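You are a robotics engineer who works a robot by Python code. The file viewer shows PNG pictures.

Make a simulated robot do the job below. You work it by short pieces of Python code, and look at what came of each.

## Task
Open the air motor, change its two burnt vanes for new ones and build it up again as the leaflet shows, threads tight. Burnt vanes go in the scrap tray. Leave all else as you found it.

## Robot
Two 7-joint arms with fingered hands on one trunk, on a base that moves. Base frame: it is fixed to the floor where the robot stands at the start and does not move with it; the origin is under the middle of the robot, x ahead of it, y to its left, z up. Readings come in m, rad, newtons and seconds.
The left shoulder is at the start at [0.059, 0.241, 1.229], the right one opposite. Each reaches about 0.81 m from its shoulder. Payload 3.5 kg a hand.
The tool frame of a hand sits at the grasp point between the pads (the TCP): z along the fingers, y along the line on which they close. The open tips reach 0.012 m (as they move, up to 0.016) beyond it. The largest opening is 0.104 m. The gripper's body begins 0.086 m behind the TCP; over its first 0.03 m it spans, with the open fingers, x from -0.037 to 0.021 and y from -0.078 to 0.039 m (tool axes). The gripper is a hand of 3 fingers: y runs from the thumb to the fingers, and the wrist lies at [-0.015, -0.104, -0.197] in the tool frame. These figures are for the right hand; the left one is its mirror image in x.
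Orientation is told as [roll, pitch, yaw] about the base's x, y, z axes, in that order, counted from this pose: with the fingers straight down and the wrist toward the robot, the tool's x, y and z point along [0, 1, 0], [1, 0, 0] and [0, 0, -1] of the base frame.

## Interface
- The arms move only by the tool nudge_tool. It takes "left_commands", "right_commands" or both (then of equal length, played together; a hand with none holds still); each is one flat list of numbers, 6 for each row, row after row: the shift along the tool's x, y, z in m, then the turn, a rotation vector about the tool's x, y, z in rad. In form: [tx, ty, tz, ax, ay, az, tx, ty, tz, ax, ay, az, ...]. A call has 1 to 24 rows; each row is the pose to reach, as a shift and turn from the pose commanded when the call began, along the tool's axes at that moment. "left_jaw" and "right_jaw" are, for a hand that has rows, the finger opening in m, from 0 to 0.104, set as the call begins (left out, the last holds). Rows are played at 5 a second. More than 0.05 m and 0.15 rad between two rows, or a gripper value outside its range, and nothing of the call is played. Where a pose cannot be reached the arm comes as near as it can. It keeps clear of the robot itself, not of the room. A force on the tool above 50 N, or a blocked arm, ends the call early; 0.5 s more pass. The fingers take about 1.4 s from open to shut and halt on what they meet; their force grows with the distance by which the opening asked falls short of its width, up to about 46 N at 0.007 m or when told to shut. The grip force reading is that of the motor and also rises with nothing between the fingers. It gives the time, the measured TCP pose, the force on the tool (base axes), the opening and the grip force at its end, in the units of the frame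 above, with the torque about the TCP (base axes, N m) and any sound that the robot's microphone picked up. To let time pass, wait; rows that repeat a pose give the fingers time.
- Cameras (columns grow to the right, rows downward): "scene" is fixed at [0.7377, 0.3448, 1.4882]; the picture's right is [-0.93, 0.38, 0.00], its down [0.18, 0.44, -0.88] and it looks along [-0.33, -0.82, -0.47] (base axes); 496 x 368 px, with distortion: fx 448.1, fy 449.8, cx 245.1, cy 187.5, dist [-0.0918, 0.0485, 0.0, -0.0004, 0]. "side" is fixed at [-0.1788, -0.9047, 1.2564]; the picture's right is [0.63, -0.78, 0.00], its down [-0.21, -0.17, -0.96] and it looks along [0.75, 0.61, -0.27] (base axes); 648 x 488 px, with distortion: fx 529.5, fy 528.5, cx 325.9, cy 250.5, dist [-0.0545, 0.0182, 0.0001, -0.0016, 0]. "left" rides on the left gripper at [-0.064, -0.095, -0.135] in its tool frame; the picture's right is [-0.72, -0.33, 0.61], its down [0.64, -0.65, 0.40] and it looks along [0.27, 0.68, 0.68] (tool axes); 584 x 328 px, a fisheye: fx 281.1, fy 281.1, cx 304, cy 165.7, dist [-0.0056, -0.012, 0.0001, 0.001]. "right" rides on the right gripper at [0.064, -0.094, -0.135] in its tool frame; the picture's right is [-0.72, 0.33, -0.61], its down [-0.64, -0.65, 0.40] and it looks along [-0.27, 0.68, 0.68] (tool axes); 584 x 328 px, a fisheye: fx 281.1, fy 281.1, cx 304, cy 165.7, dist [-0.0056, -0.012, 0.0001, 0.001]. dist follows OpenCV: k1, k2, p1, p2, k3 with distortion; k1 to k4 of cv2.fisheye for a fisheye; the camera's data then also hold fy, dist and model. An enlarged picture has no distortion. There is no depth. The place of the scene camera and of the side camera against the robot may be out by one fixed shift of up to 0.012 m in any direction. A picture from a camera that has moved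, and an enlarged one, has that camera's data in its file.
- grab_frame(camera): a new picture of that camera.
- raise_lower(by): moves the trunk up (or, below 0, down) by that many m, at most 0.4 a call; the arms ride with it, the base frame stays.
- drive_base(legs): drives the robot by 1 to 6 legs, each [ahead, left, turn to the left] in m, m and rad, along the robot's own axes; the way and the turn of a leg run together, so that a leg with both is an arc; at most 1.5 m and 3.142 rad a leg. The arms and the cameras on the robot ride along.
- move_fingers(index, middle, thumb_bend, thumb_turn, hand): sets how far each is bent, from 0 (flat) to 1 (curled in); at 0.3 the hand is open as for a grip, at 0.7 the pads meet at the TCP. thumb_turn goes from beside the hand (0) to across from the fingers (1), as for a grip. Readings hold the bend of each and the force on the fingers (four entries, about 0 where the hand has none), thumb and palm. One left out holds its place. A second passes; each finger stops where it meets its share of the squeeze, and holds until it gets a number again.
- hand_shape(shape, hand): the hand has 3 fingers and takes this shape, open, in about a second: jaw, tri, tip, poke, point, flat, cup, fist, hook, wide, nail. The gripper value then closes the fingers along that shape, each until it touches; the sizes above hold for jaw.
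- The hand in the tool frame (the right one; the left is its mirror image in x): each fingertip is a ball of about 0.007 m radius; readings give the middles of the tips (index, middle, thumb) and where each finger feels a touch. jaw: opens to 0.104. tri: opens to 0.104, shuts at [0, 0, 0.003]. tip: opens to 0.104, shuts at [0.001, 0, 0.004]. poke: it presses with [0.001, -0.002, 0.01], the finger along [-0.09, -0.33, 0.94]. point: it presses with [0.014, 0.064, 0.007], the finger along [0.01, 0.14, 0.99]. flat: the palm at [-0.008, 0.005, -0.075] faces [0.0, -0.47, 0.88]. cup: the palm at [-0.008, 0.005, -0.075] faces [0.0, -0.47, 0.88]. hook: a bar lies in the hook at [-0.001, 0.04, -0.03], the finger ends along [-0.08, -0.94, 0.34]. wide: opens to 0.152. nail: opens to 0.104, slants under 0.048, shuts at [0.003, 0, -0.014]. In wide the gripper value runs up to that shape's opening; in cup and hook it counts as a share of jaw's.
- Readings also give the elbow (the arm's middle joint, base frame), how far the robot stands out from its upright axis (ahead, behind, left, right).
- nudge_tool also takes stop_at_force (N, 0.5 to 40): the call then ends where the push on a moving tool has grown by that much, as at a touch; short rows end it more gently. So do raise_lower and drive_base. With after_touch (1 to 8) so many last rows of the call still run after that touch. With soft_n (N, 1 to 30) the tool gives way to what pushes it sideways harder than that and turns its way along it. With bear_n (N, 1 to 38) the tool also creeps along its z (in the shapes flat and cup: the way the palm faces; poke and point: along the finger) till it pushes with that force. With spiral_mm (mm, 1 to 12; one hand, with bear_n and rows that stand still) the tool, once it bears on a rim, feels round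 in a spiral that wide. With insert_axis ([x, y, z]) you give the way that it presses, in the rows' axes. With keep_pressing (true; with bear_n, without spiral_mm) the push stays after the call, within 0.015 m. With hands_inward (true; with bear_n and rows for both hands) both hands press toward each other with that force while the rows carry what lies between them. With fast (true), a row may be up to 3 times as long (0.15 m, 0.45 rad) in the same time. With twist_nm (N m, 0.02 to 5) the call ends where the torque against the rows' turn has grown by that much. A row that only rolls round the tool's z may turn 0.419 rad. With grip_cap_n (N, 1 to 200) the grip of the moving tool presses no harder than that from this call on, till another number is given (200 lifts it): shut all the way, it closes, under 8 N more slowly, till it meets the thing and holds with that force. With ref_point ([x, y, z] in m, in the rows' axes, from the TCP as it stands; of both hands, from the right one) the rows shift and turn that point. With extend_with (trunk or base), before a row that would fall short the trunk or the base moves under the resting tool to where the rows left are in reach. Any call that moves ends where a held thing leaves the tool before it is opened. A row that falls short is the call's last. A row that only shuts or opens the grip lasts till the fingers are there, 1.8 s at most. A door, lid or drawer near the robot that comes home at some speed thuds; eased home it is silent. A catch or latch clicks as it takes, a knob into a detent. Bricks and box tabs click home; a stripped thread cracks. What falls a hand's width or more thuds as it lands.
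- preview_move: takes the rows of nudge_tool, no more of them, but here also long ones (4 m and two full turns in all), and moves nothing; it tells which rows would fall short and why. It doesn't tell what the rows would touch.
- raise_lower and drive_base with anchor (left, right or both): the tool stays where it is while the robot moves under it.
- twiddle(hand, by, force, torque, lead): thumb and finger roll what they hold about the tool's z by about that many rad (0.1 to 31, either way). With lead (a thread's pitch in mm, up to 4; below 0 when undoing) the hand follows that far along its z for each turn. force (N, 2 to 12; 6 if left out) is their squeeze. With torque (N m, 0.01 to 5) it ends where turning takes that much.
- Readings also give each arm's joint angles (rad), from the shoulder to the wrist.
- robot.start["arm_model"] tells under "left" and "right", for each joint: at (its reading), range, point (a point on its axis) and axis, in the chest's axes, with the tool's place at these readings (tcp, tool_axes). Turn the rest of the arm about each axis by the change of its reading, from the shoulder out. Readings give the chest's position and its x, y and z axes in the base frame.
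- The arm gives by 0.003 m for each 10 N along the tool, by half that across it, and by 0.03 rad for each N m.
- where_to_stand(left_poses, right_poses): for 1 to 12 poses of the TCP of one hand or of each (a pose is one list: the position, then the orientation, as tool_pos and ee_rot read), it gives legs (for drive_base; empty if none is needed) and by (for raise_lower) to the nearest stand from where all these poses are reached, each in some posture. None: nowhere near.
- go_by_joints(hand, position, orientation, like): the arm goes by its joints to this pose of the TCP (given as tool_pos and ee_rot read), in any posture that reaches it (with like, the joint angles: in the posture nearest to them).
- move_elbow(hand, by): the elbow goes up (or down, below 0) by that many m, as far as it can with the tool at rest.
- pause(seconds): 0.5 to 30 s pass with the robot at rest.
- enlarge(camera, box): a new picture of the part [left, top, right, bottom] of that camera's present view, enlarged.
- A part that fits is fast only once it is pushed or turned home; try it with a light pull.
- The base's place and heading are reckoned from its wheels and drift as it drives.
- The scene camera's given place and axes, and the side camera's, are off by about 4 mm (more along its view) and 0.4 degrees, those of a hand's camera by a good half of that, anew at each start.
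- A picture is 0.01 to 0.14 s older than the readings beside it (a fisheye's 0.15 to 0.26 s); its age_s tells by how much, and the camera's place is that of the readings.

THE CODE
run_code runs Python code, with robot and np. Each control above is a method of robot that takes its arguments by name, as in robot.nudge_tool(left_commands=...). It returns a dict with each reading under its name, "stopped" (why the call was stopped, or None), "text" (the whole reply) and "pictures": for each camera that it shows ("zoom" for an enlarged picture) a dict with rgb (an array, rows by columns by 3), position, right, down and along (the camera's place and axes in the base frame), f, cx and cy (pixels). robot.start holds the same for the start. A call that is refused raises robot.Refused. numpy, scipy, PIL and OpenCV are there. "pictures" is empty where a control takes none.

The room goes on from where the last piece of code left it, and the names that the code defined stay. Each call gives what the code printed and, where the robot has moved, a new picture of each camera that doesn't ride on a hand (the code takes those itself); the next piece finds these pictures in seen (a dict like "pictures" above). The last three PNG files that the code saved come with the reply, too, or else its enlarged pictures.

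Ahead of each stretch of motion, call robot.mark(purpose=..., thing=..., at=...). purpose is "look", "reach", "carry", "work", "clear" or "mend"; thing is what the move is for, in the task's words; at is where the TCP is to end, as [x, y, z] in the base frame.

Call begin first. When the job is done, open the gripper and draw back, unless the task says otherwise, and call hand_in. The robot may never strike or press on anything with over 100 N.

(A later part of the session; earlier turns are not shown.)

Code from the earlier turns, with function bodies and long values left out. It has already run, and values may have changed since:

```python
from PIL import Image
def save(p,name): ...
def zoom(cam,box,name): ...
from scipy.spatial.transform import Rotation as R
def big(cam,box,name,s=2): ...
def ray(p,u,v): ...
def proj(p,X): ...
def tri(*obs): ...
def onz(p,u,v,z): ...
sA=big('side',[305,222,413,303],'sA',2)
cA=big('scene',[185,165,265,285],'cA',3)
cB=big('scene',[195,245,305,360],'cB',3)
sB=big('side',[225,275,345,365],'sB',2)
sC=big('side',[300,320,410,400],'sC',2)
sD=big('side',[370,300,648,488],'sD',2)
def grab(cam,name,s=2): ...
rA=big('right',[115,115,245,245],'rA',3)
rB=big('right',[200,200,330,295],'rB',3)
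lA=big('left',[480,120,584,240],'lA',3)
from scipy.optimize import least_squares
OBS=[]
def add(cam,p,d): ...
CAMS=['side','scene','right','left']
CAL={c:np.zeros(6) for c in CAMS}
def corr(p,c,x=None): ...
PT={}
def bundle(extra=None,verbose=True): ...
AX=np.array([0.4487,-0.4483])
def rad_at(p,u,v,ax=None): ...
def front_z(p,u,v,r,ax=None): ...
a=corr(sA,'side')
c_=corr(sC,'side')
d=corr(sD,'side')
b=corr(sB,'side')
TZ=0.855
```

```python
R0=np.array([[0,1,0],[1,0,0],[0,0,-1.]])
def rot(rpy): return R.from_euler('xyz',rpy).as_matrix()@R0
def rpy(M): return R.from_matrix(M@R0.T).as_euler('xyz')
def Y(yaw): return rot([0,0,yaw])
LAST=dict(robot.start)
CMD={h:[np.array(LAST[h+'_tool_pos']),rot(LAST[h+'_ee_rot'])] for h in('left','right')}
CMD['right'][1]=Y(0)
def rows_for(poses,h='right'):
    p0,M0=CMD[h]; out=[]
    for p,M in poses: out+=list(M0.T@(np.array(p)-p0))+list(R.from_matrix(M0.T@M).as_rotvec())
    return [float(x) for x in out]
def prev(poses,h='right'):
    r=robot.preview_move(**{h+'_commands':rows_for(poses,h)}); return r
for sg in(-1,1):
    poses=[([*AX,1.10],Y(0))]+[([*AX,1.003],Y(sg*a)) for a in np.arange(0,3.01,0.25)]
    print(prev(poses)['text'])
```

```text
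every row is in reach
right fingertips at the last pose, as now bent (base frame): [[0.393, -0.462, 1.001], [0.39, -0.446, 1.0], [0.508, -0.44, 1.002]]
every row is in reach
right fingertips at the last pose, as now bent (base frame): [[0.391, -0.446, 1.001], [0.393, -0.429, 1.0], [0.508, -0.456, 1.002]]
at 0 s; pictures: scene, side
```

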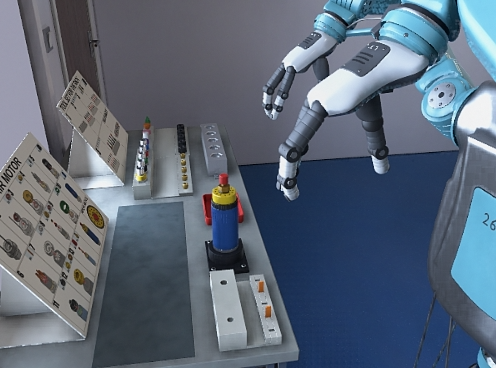

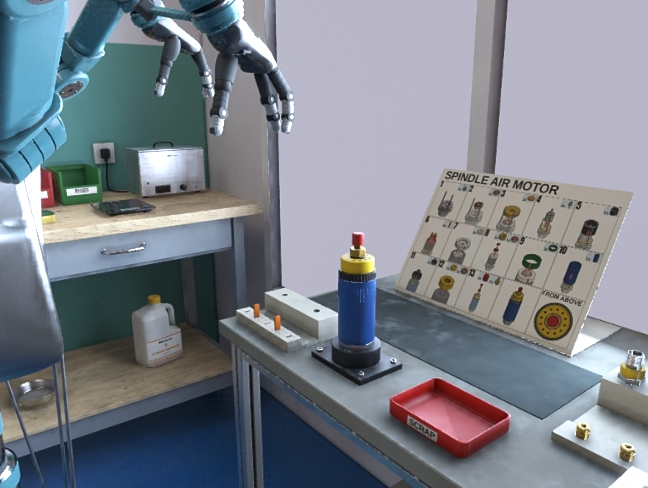

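```python
AM=robot.start['arm_model']
def fk(q,h='right',st=None):
    st=st or LAST; m=AM[h]; T=np.eye(4); pts=[]
    for i in range(7):
        p=np.array(m['point'][i]); pts.append(T[:3,:3]@p+T[:3,3])
        Ri=R.from_rotvec(np.array(m['axis'][i])/np.linalg.norm(m['axis'][i])*(q[i]-m['at'][i])).as_matrix()
        Ti=np.eye(4);Ti[:3,:3]=Ri;Ti[:3,3]=p-Ri@p;T=T@Ti
    C=np.array(st['chest axes']).T;c=np.array(st['chest position'])
    tcp=C@(T[:3,:3]@m['tcp']+T[:3,3])+c; M=C@T[:3,:3]@np.array(m['tool_axes']).T
    return tcp,M,[C@p+c for p in pts]
def ik(p,M,q0,h='right'):
    rg=np.array(AM[h]['range'])
    def f(q):
        t,N,_=fk(q,h); U,_,V=np.linalg.svd(N@M.T)
        return np.concatenate([(t-p)*100,R.from_matrix(U@V).as_rotvec()*20,0.1*(q-q0),0.03*(q-rg.mean(1))/(rg[:,1]-rg[:,0])*4])
    s=least_squares(f,np.clip(q0,rg[:,0]+1e-3,rg[:,1]-1e-3),bounds=(rg[:,0],rg[:,1]));return s.x,np.linalg.norm(s.fun[:6])
print(fk(LAST['right_joint angles'])[:2])
for sg in(-1,1):
    q=np.array(LAST['right_joint angles'])
    for a in np.arange(0,3.01,0.4):
        q,e=ik(np.array([*AX,1.003]),Y(sg*a),q); print(round(sg*a,2),q.round(2),round(e,3),fk(q)[2][3].round(2))
big('side',[150,0,330,140],'h1',2)
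big('scene',[240,0,440,210],'h2',2)
```

```text
(array([ 0.3301, -0.3487,  1.2259]), array([[ 0.0009,  1.    , -0.0009],
       [ 1.    , -0.0009,  0.    ],
       [ 0.0001, -0.0009, -1.    ]]))
-0.0 [ 0.4   1.65 -0.45  1.99  1.26 -0.82  0.54] 0.001 [ 0.08 -0.54  1.25]
-0.4 [ 0.47  1.51 -0.42  2.09  0.94 -1.19  1.06] 0.001 [ 0.09 -0.54  1.21]
-0.8 [ 0.63  1.29 -0.47  2.1   0.75 -1.63  1.37] 0.001 [ 0.13 -0.53  1.16]
-1.2 [ 0.76  1.09 -0.54  2.02  0.61 -2.    1.62] 0.001 [ 0.17 -0.5   1.12]
-1.6 [ 1.43  1.14 -1.35  1.86  0.96 -2.01  2.19] 0.004 [ 0.21 -0.5   1.2 ]
-2.0 [ 1.73  1.03 -1.74  1.66  1.25 -2.01  2.57] 0.001 [ 0.24 -0.49  1.23]
-2.4 [ 1.83  0.93 -1.89  1.44  1.51 -2.01  2.85] 0.001 [ 0.26 -0.47  1.25]
-2.8 [ 2.12  0.7  -2.56  1.21  2.09 -1.75  3.  ] 0.004 [ 0.29 -0.42  1.31]
0.0 [ 0.4   1.65 -0.45  1.99  1.26 -0.82  0.54] 0.001 [ 0.08 -0.54  1.25]
0.4 [ 0.45  1.61 -0.46  1.83  1.7  -0.81 -0.21] 0.002 [ 0.08 -0.54  1.23]
0.8 [ 0.56  1.42 -0.4   1.62  1.87 -1.14 -0.77] 0.001 [ 0.11 -0.54  1.19]
1.2 [ 0.79  1.22 -0.45  1.4   1.86 -1.52 -1.17] 0.001 [ 0.15 -0.52  1.16]
1.6 [ 1.    1.07 -0.55  1.18  1.78 -1.84 -1.53] 0.001 [ 0.2  -0.5   1.15]
2.0 [ 1.25  0.99 -0.87  0.99  1.8  -2.01 -1.92] 0.002 [ 0.23 -0.48  1.17]
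2.4 [ 1.6   0.94 -1.53  0.9   1.99 -2.01 -2.35] 0.003 [ 0.26 -0.47  1.21]
2.8 [ 1.77  0.86 -1.89  0.93  2.02 -2.01 -2.72] 0.002 [ 0.28 -0.45  1.24]
at 0 s; pictures: h1.png, h2.png
```

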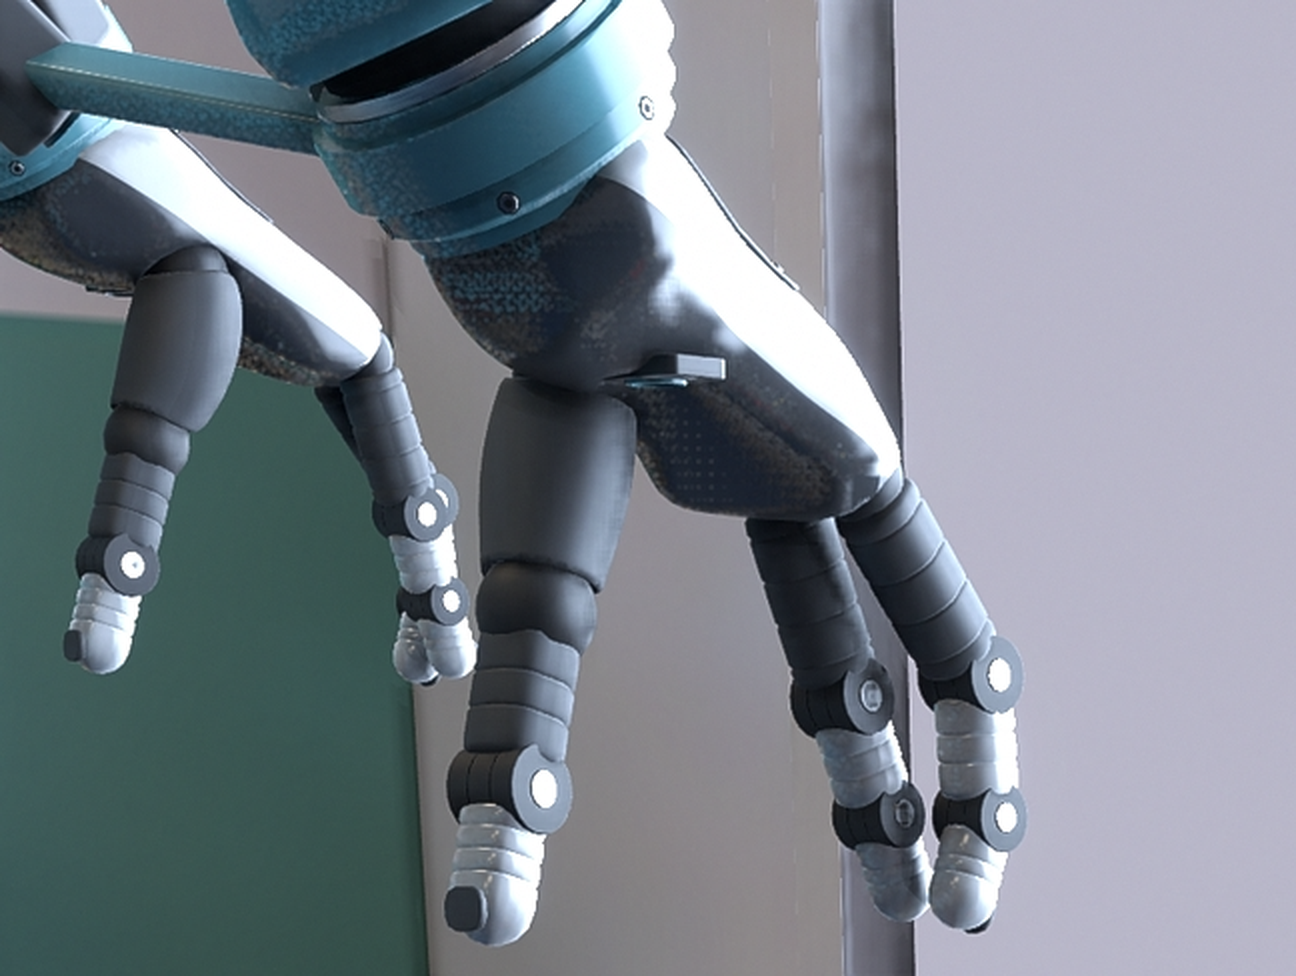

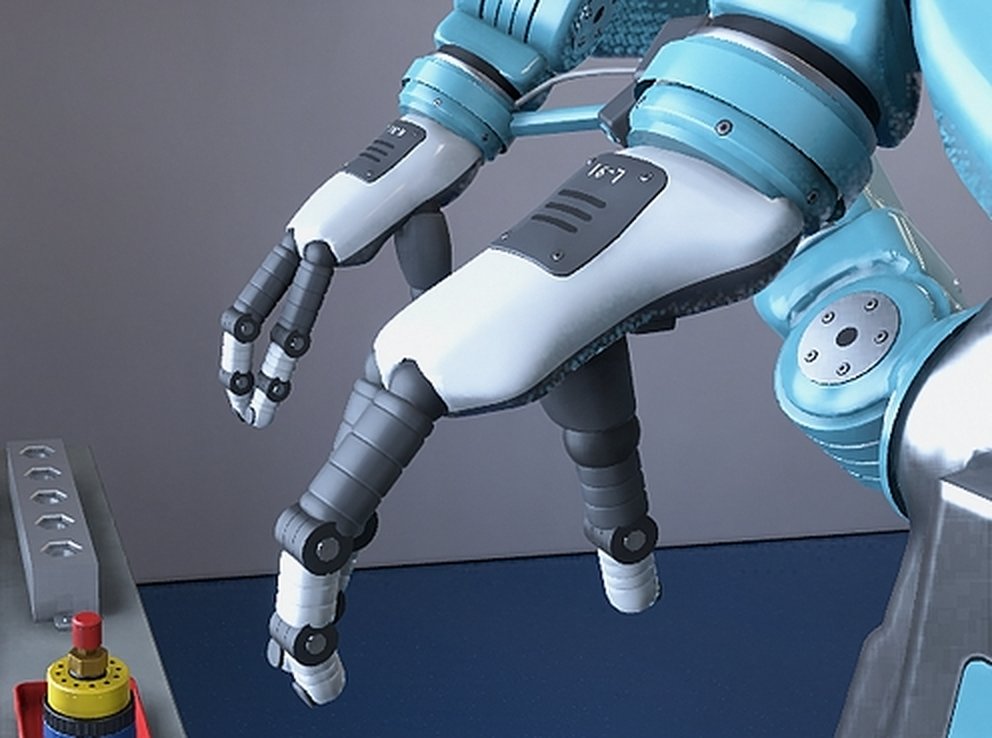

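```python
from scipy.spatial.transform import Slerp
def pose(h='right'): return np.array(LAST[h+'_tool_pos']),rot(LAST[h+'_ee_rot'])
def show(r,h='right'):
    print('t',r.get('t'),'stop',r['stopped'],'| pos',r[h+'_tool_pos'],'rot',r[h+'_ee_rot'],'F',r[h+'_contact_force'],'T',r[h+'_ft_torque'],'w',r[h+'_grip_width'],'g',r[h+'_grasp_force'],'ff',r[h+'_finger forces'][:5])
    known=set(robot.start.keys())
    ex={k:v for k,v in r.items() if k not in known and k not in('text','pictures')}
    if ex: print('   ',ex)
def upd(r,h='right',quiet=False):
    LAST.update({k:v for k,v in r.items() if k!='pictures'})
    if not quiet: show(r,h)
    return r
def play(poses,h='right',jaw=None,quiet=False,**kw):
    a={h+'_commands':rows_for(poses,h)}
    if jaw is not None: a[h+'_jaw']=float(jaw)
    r=upd(robot.nudge_tool(**a,**kw),h,quiet)
    if r['stopped'] or 'bear_n' in kw or 'soft_n' in kw: CMD[h]=list(pose(h))
    else: CMD[h]=[np.array(poses[-1][0],float),poses[-1][1]]
    return r
def plan(wps,h='right',step=0.035,astep=0.13,blend=0.03,ease=True):
    ps=[CMD[h][0]]+[np.array(w[0],float) for w in wps]; Ms=[CMD[h][1]]+[w[1] for w in wps]
    n=len(ps); sl=Slerp(np.arange(n),R.from_matrix(np.array(Ms)))
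    L=[max(np.linalg.norm(ps[i+1]-ps[i]),1e-9) for i in range(n-1)]
    def lin(s):
        i=min(int(s),n-2); return ps[i]+(s-i)*(ps[i+1]-ps[i])
    S=np.linspace(0,n-1,200*(n-1)+1); Q=np.array([lin(s) for s in S])
    for i in range(1,n-1):
        b=min(blend,0.45*L[i-1],0.45*L[i]); s0=i-b/L[i-1]; s1=i+b/L[i]
        m=(S>=s0)&(S<=s1); t=((S[m]-s0)/max(s1-s0,1e-9))[:,None]
        Q[m]=(1-t)**2*lin(s0)+2*t*(1-t)*ps[i]+t**2*lin(s1)
    RR=sl(S); da=(RR[:-1].inv()*RR[1:]).magnitude(); ds=np.linalg.norm(np.diff(Q,axis=0),axis=1)
    c=np.concatenate([[0],np.cumsum(np.maximum(ds/step,da/astep))]); T=c[-1]
    N=max(1,int(np.ceil(T+(1.0 if ease and T>1 else 0))))
    w=np.ones(N)
    if ease and N>2: w[0]=0.6;w[-1]=0.4
    u=np.cumsum(w)/w.sum()*T
    out=[]
    for x in u:
        s=np.interp(x,c,S); out.append((np.array([np.interp(s,S,Q[:,k]) for k in range(3)]),sl(min(s,n-1)).as_matrix()))
    out[-1]=(ps[-1],Ms[-1]); return out
def move(wps,h='right',jaw=None,step=0.035,astep=0.13,blend=0.03,hold=0,quiet=False,**kw):
    ps=plan(wps,h,step,astep,blend); ps+= [ps[-1]]*hold
    while ps:
        k=len(ps) if len(ps)<=24 else min(24,(len(ps)+1)//2)
        r=play(ps[:k],h,jaw,quiet or len(ps)>k,**kw); ps=ps[k:]; jaw=None
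        if r['stopped']:
            if ps: show(r,h)
            break
    return r
def mark(p,t,at): robot.mark(purpose=p,thing=t,at=[float(x) for x in at])
mark('reach','air motor housing',[*AX,1.002])
r=move([([0.44,-0.442,1.15],Y(-0.9)),([*AX,1.095],Y(-1.0))],jaw=0.074)
print(r['text'])
grab('right','r1')
```

```text
t 2.4 stop None | pos [0.4496, -0.4489, 1.0939] rot [-0.002, -0.001, -0.999] F [0.8, 0.1, 0.6] T [-0.01, -0.01, 0.0] w 0.072 g 0.0 ff [0.0, 0.0, 0.1, 0.0, 0.1]
    {"right joints allow a turn about the tool's z of": [1.92, -4.014]}
t: 2.4
left_tool_pos: [0.481, -0.004, 1.2811]
left_ee_rot: [-0.001, -0.001, -0.001]
left_contact_force: [-0.9, 0.7, -0.9]
left_ft_torque: [-0.01, 0.01, 0.0]
left_grip_width: 0.1037
left_grasp_force: 0.1
left_shape: jaw
left_bend: [0.3, 0.3, 0.3, 0.97]
left_finger forces: [0.0, 0.0, 0.1, 0.0, 0.0, 0.0]
left_fingertips: [[-0.0057, 0.0583, 0.0025], [0.011, 0.0591, 0.0045], [0.0007, -0.059, 0.0016]]
left_joint angles: [1.943, 0.089, -1.026, 1.499, 1.11, -2.011, 1.199]
left_elbow: [0.3466, 0.2427, 1.3233]
right_tool_pos: [0.4496, -0.4489, 1.0939]
right_ee_rot: [-0.002, -0.001, -0.999]
right_contact_force: [0.8, 0.1, 0.6]
right_ft_torque: [-0.01, -0.01, 0.0]
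right_grip_width: 0.072
right_grasp_force: 0.0
right_shape: jaw
right_bend: [0.42, 0.42, 0.43, 0.99]
right_finger forces: [0.0, 0.0, 0.1, 0.0, 0.1, 0.0]
right_fingertips: [[0.0059, 0.0444, 0.004], [-0.0106, 0.0437, 0.0039], [0.0004, -0.0448, 0.0033]]
right_joint angles: [-0.195, 2.32, 0.096, 2.044, 1.414, -1.101, 1.831]
right_elbow: [0.1475, -0.4594, 1.4185]
right joints allow a turn about the tool's z of: [1.92, -4.014]
trunk travel left (down, up): [-0.325, 0.429]
robot x, y, heading: [-0.0018, -0.0007, 0.003]
stands out: [0.557, 0.24, 0.311, 0.536]
chest position: [0.0387, -0.0002, 1.2304]
chest axes: [[0.9941, 0.0, -0.1084], [0.0, 1.0, 0.0], [0.1084, 0.0, 0.9941]]
at 2 s; pictures: scene, side, r1.png
```

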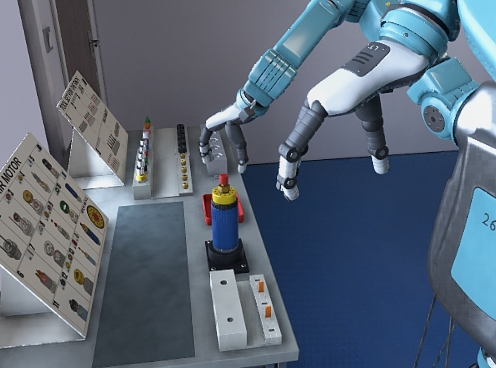

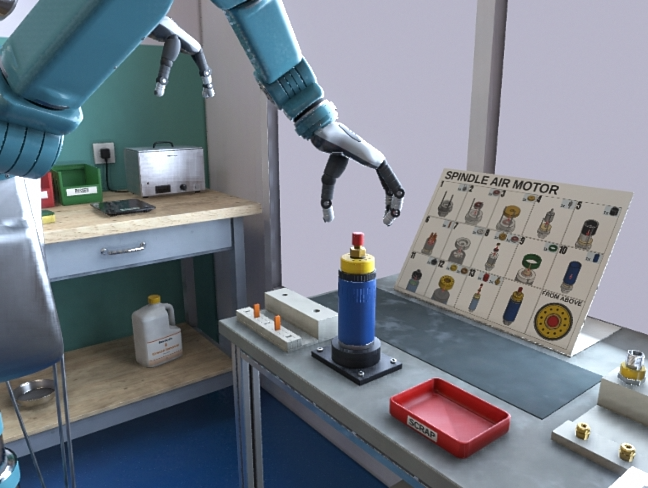

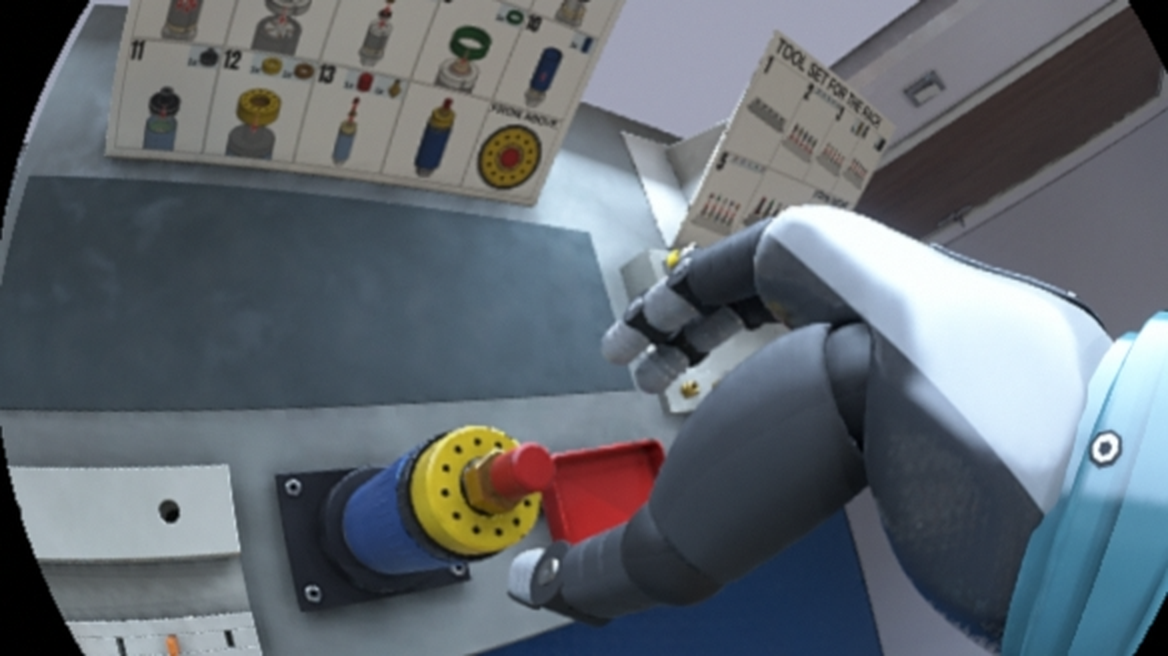

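```python
from PIL import ImageDraw
def overlay(p,name,pts=(),circles=(),lines=(),col=(255,0,255)):
    im=Image.fromarray(p['rgb']); s=p['s']; im=im.resize((im.width*s,im.height*s),Image.LANCZOS); d=ImageDraw.Draw(im)
    for X in pts:
        u,v=proj(p,X); d.line([u-6,v,u+6,v],fill=(0,255,0)); d.line([u,v-6,u,v+6],fill=(0,255,0))
    for c,r_ in circles:
        t=np.linspace(0,2*np.pi,73); U=proj(p,np.array(c)+r_*np.stack([np.cos(t),np.sin(t),0*t],1))
        for u,v in U: d.ellipse([u-1,v-1,u+1,v+1],fill=col)
    for L in lines: d.line([tuple(x) for x in proj(p,np.array(L))],fill=col)
    im.save(name+'.png')
def tips(h='right'):
    p,M=pose(h); return np.array([p+M@np.array(t) for t in LAST[h+'_fingertips']])
rC=big('right',[130,190,290,320],'rC',2)
sE=big('side',[300,130,420,260],'sE',2)
overlay(corr(sE,'side'),'sE',pts=list(tips())+[pose()[0],pose()[0]+pose()[1]@[-0.008,0.005,-0.075],pose()[0]+pose()[1]@[0,0,-0.07]])
cE=big('scene',[180,100,270,200],'cE',2)
overlay(corr(cE,'scene'),'cE',pts=list(tips())+[pose()[0],pose()[0]+pose()[1]@[0,0,-0.07]])
```

```text
at 2 s; pictures: rC.png, sE.png, cE.png
```

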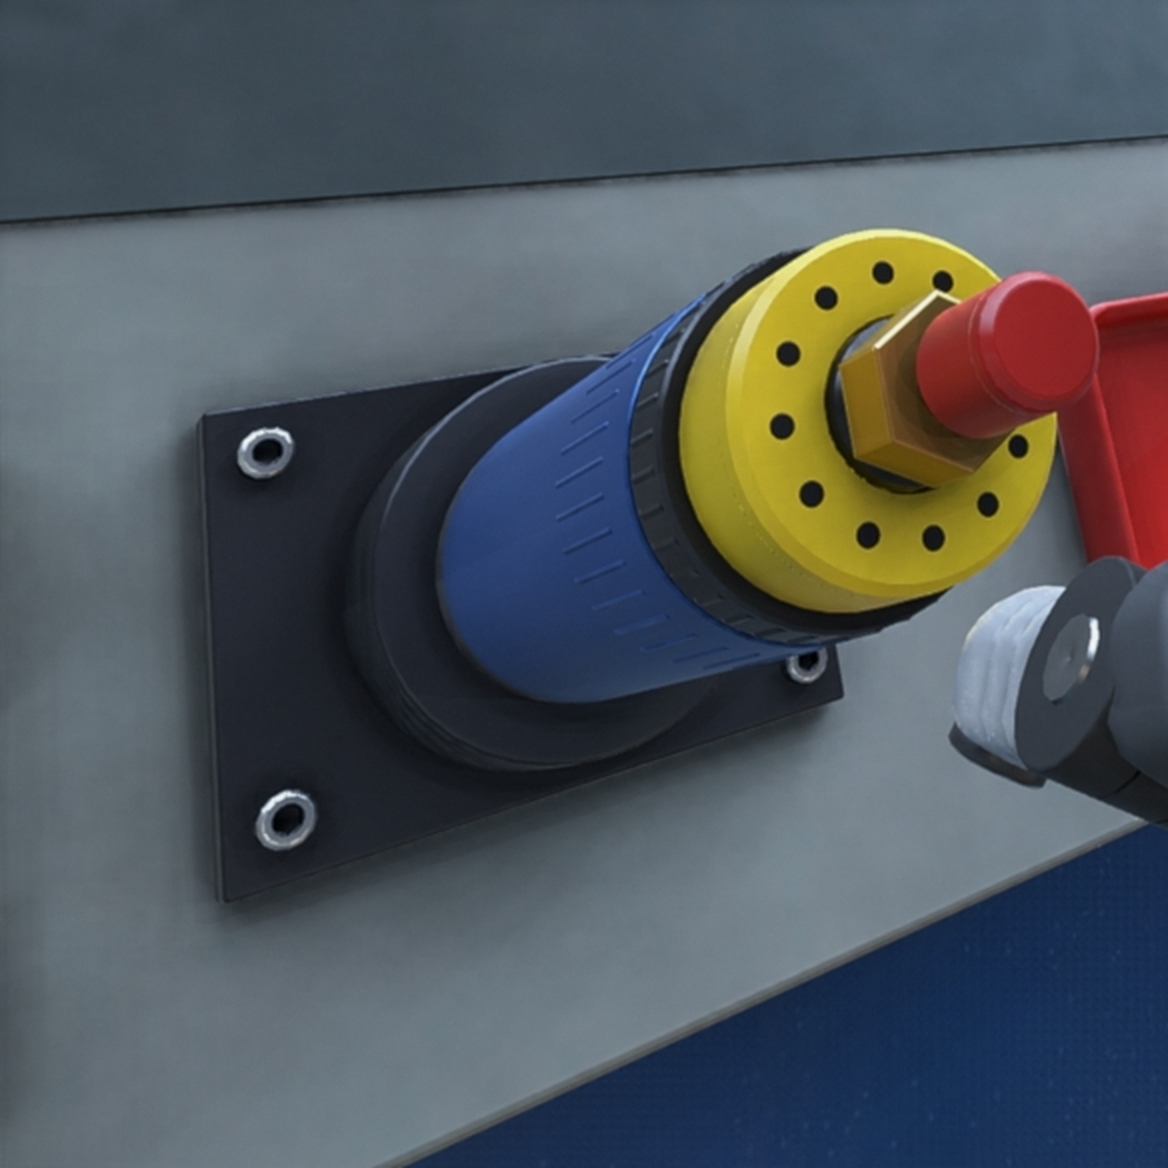

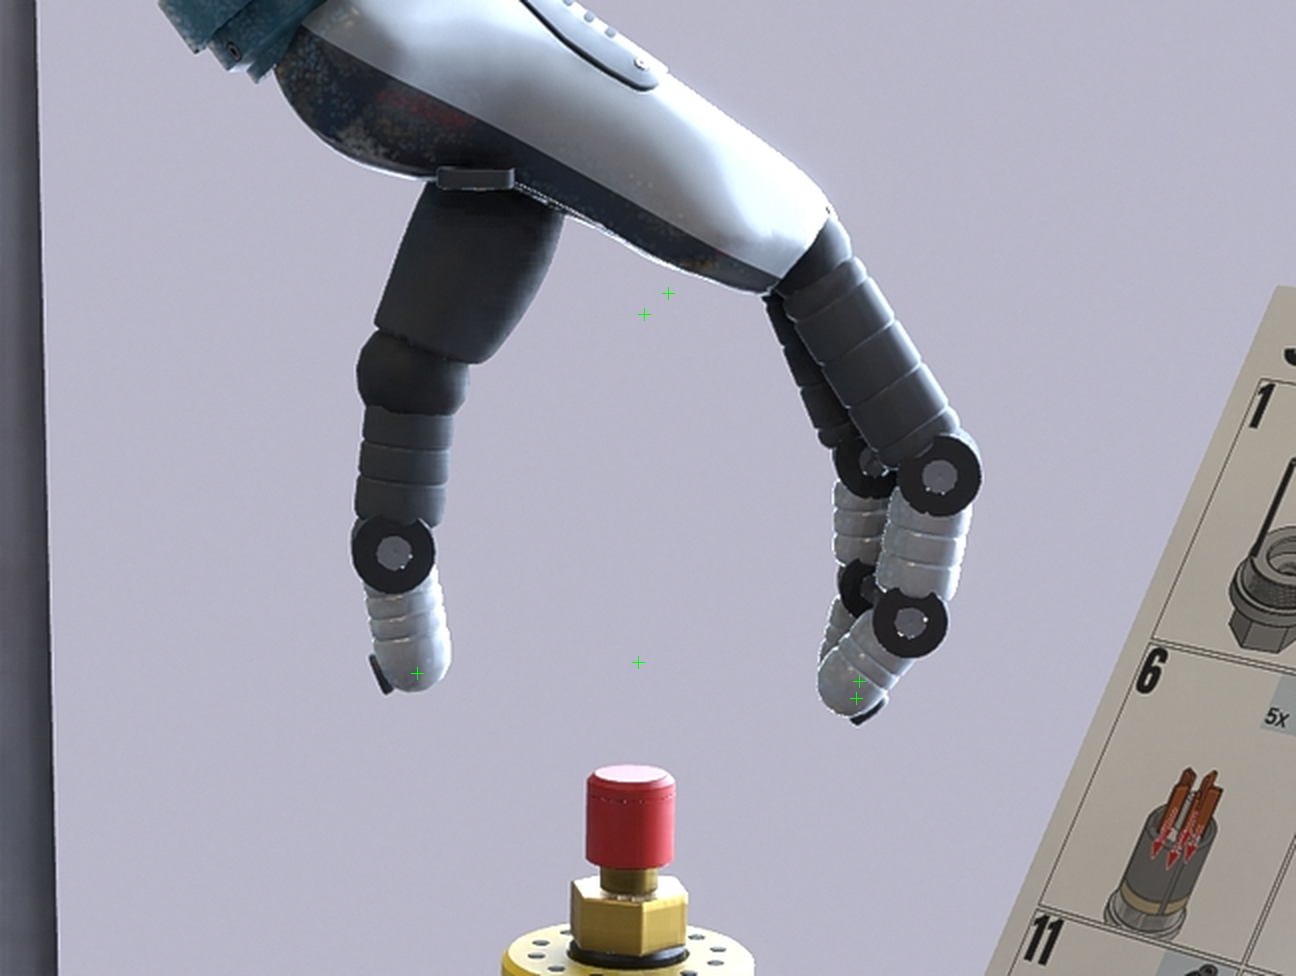

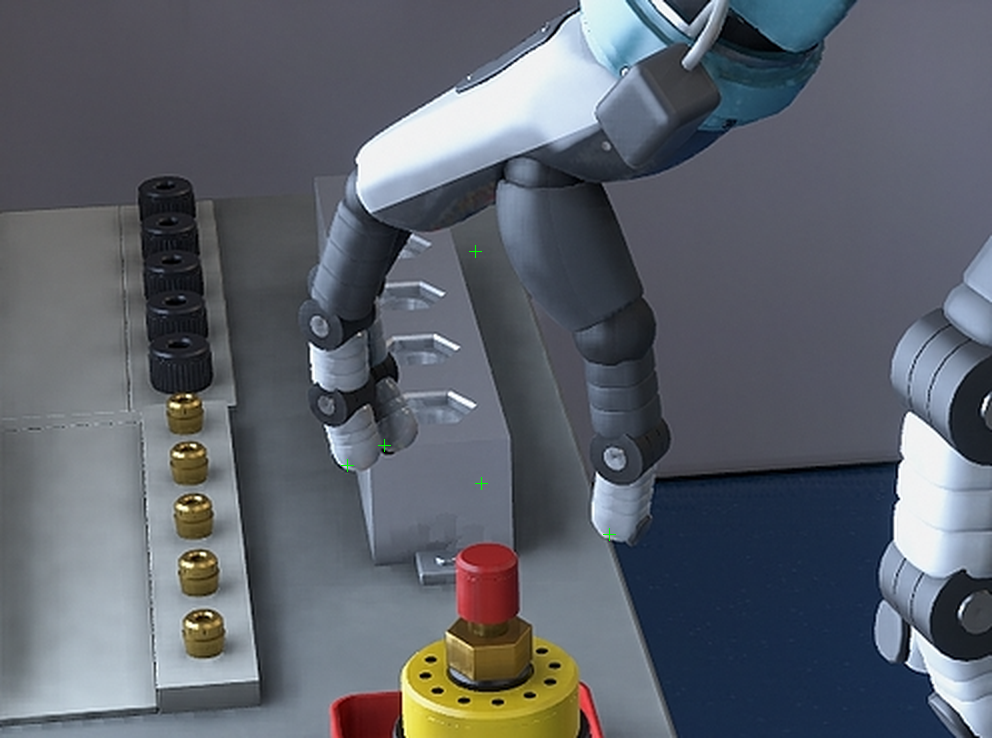

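```python
add('right',rC,dict(sc1=(288,820),sc4=(267,452),sc2=(808,663),cap=(1046,339)))
rD=big('right',[0,215,135,328],'rD',2)
bundle()
print(PT['cap'],np.mean([PT[n] for n in['sc1','sc2','sc3','sc4']],0))
rE=big('right',[240,140,380,320],'rE',2)
overlay(corr(rE,'right'),'rE',pts=list(tips()))
sF=big('side',[310,170,418,251],'sF',2)
overlay(corr(sF,'side'),'sF',pts=list(tips()))
```

```text
rms 0.5894306978948126 max 2.8910436580550174
side [-0.0021  0.0002 -0.0064 -0.0006 -0.0009 -0.0021]
scene [ 0.0054 -0.0031 -0.0119 -0.0046  0.0038  0.0026]
right [ 0.0001 -0.0028  0.0051  0.004  -0.0022  0.0031]
left [-0.0003 -0.0009  0.0004  0.     -0.     -0.0026]
[ 0.4542 -0.4489  1.0676] [ 0.4539 -0.4492  0.8643]
at 2 s; pictures: rD.png, rE.png, sF.png
```

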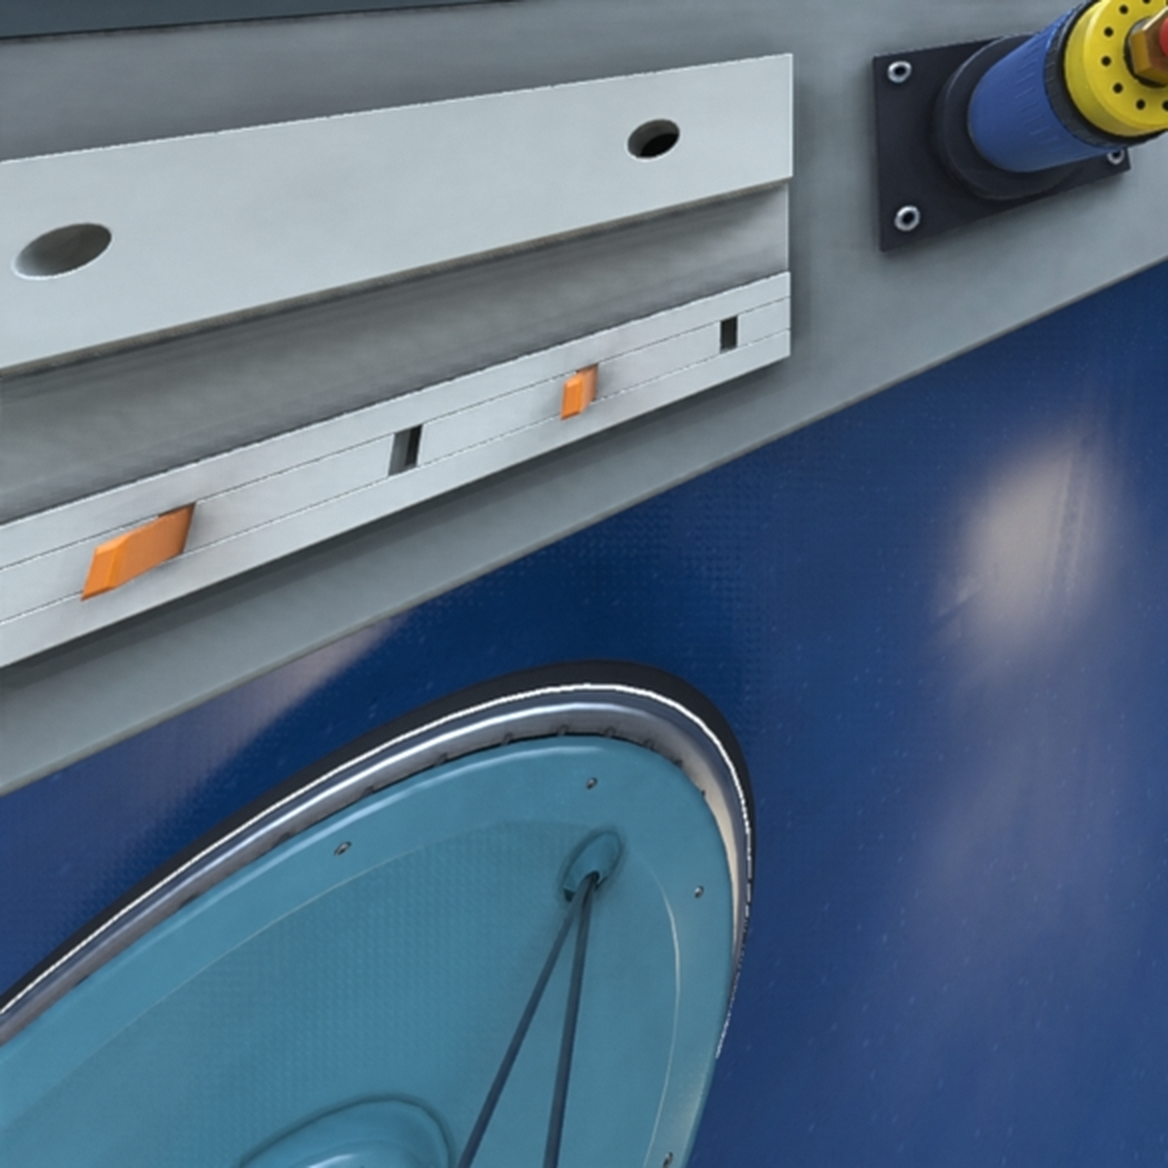

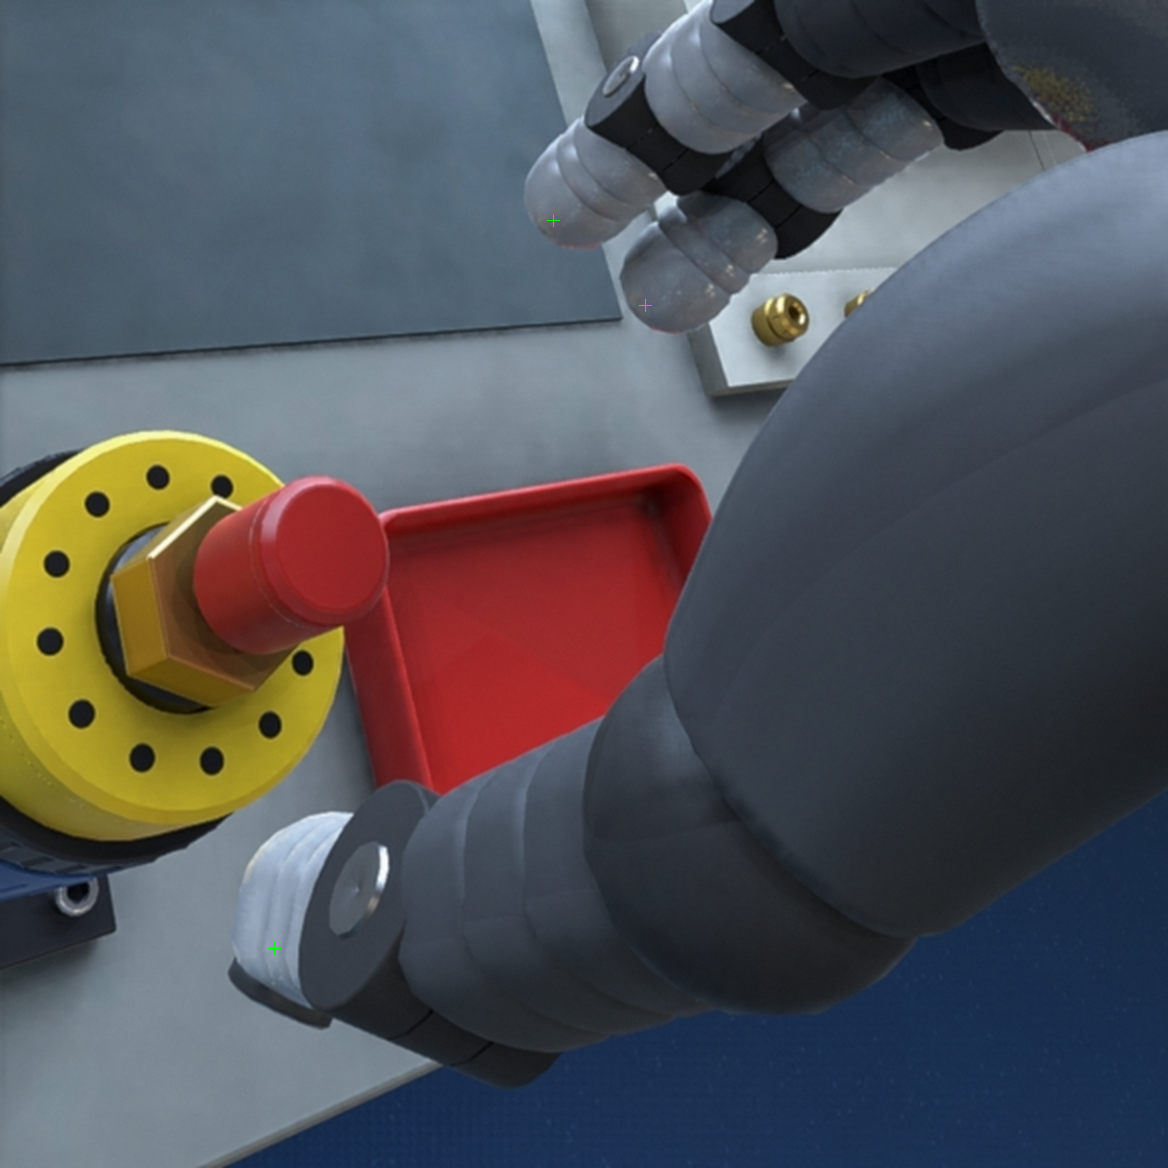

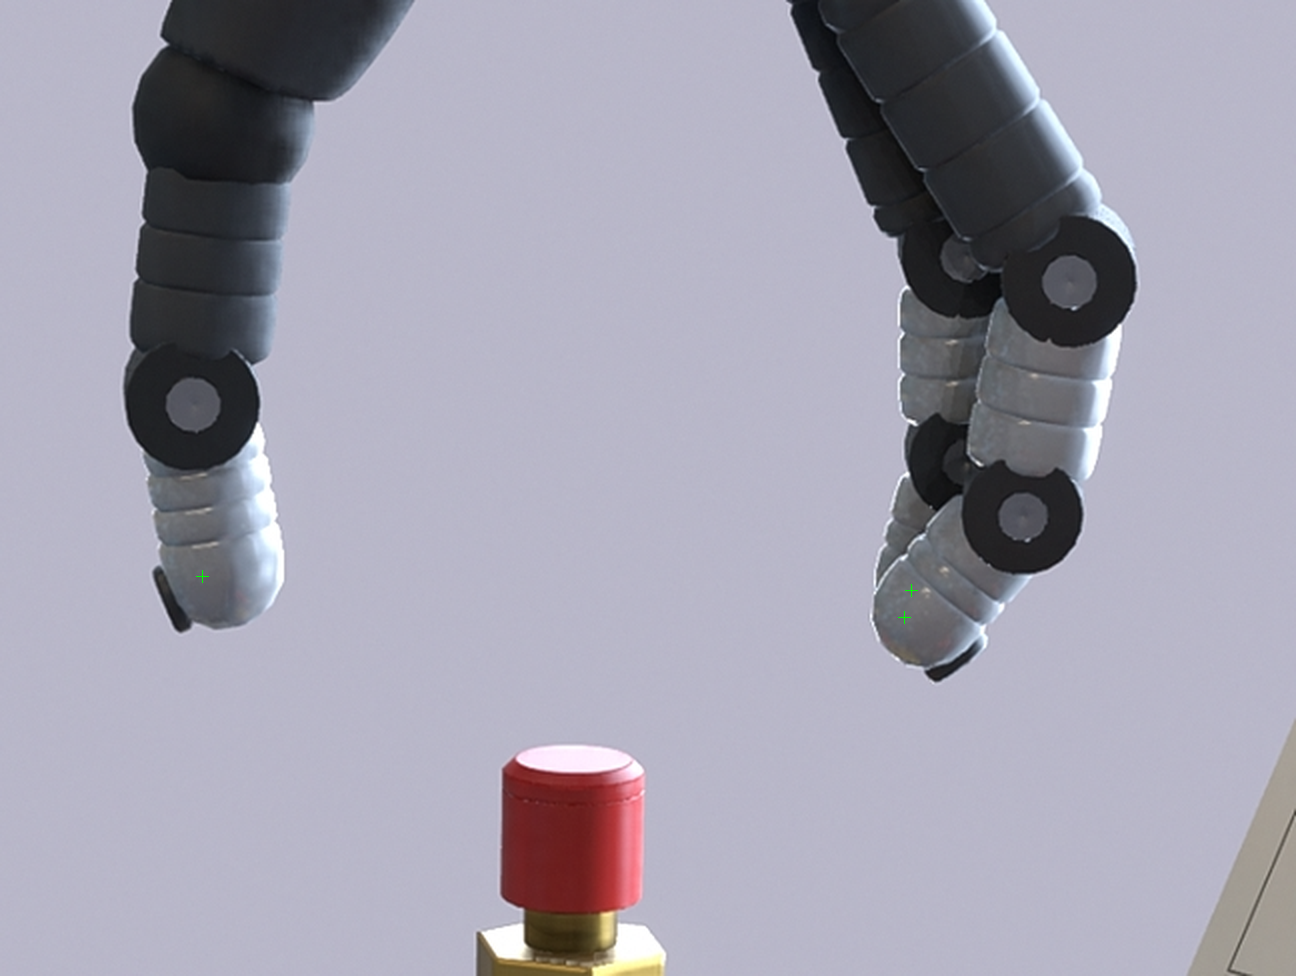

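```python
def camtool(p,pos,M): 
    return M.T@(p['position']-pos), (M.T@np.stack([p['right'],p['down'],p['along']],1)).T.ravel()
print(camtool(rA,np.array(robot.start['right_tool_pos']),rot(robot.start['right_ee_rot'])))
print(camtool(rC,*pose()))
print(camtool(lA,np.array(robot.start['left_tool_pos']),rot(robot.start['left_ee_rot'])))
for i in range(3):
    r=robot.enlarge(camera='right',box=[130,190,290,320]); p=r['pictures']['zoom']; print(p['position'],p['along'],r.get('right_tool_pos'))
print(r['text'])
print(fk(LAST['right_joint angles'])[0],rpy(fk(LAST['right_joint angles'])[1]))
print(proj(rE,tips()))
for n,c,p,u,v in OBS:
    e=(proj(corr(p,c),PT[n])-[u,v])/p['s']
    if np.abs(e).max()>0.9: print(n,c,e)
```

```text
(array([ 0.0641, -0.0945, -0.1375]), array([-0.7197,  0.3262, -0.6129, -0.6399, -0.6542,  0.403 , -0.2695,  0.6823,  0.6796]))
(array([ 0.065 , -0.0934, -0.1377]), array([-0.7185,  0.3289, -0.6128, -0.6421, -0.6527,  0.4023, -0.2676,  0.6825,  0.68  ]))
(array([-0.0616, -0.0959, -0.1347]), array([-0.7202, -0.3241,  0.6135,  0.639 , -0.6541,  0.4046,  0.2702,  0.6834,  0.6782]))
[ 0.4539 -0.3349  1.2314] [ 0.1435 -0.7201 -0.6788] None
[ 0.4539 -0.3349  1.2314] [ 0.1435 -0.7201 -0.6788] None
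[ 0.4539 -0.3349  1.2314] [ 0.1435 -0.7201 -0.6788] None
2.67 times; it has an f, cx and cy of its own
[ 0.4495 -0.4482  1.0942] [-0.0023  0.0004 -0.9977]
[[550.3354 190.667 ]
 [639.6029 274.1855]
 [279.2629 881.8775]]
cap right [-1.0293  0.366 ]
vA left [-1.0161 -0.3978]
r1 left [ 0.9475 -0.8902]
sc1 right [-0.0842  1.3254]
sc2 right [ 1.4021 -2.0237]
at 2 s; pictures: 039_zoom.png, 040_zoom.png, 041_zoom.png
```

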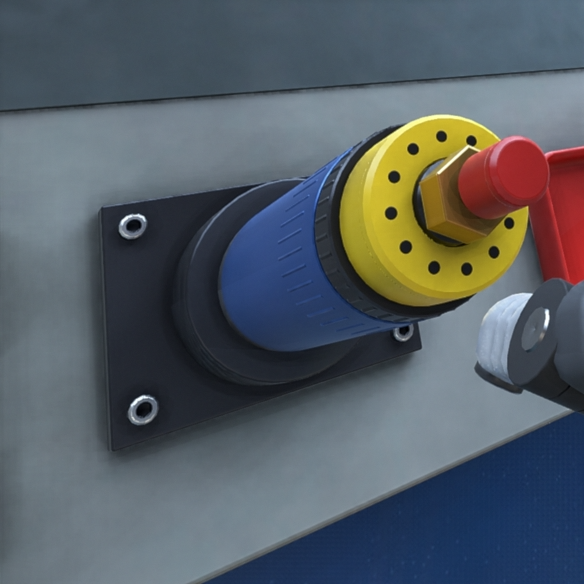

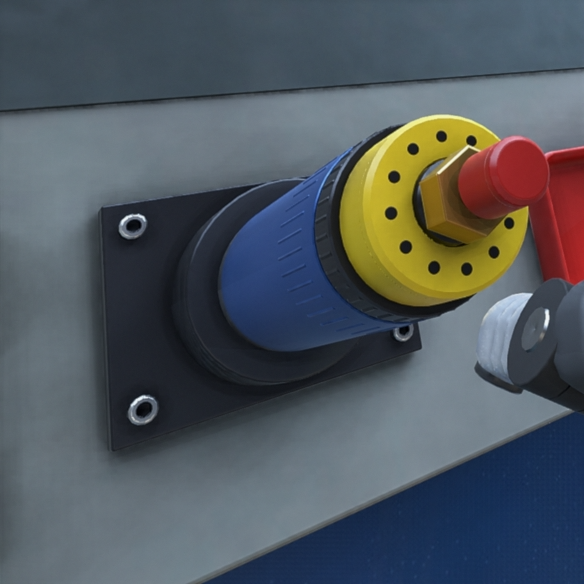

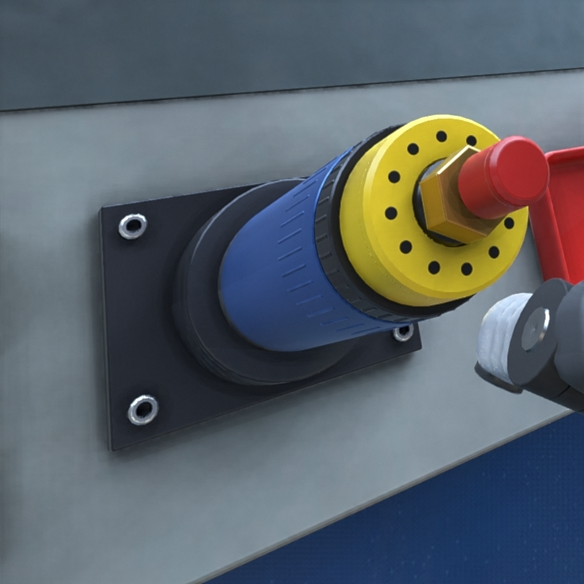

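```python
OBS[:]=[o for o in OBS if not(o[0]=='sc2' and o[3]==808)]
add('right',rD,dict(hf=(63,249),hn=(654,139),b3=(793,176),b4=(792,54),r2=(790,355),r3=(790,271),s5=(729,333),s3=(405,451),sc1=(908,218),sc4=(900,71)))
bundle()
print(PT['cap'],np.mean([PT[n] for n in['sc1','sc2','sc3','sc4']],0))
for n,c,p,u,v in OBS:
    e=(proj(corr(p,c),PT[n])-[u,v])/p['s']
    if np.abs(e).max()>0.9: print(n,c,e)
cF=big('scene',[185,130,268,192],'cF',2)
overlay(corr(cF,'scene'),'cF',pts=list(tips()))
print(proj(corr(cF,'scene'),tips()),proj(corr(sF,'side'),tips()),proj(corr(rE,'right'),tips()))
```

```text
rms 0.6111747217267091 max 2.1617920739313132
side [-0.0028  0.002  -0.0123 -0.0017 -0.0002 -0.0022]
scene [ 0.0057 -0.0021 -0.017  -0.0058  0.004   0.0032]
right [ 0.0004 -0.002   0.0051  0.0036 -0.0058  0.0031]
left [-0.0008 -0.0001  0.0004 -0.0012 -0.001  -0.001 ]
[ 0.4536 -0.4495  1.0653] [ 0.4536 -0.4497  0.8603]
b2 side [-1.0357  0.071 ]
cap right [-1.1519  1.4791]
vA left [-1.0846 -0.2677]
s1 left [0.0209 1.0471]
sc1 right [ 1.2741 -0.7625]
cap right [-0.0428 -0.9019]
hf right [-0.4178  1.5133]
s5 right [0.2266 0.9692]
[[265.7955 363.2381]
 [325.5731 332.2611]
 [685.8383 472.4656]] [[907.1922 572.9177]
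 [901.0876 599.2218]
 [204.0655 559.3211]] [[556.9847 213.2456]
 [648.8326 298.3016]
 [276.9922 937.7501]]
at 2 s; pictures: cF.png
```

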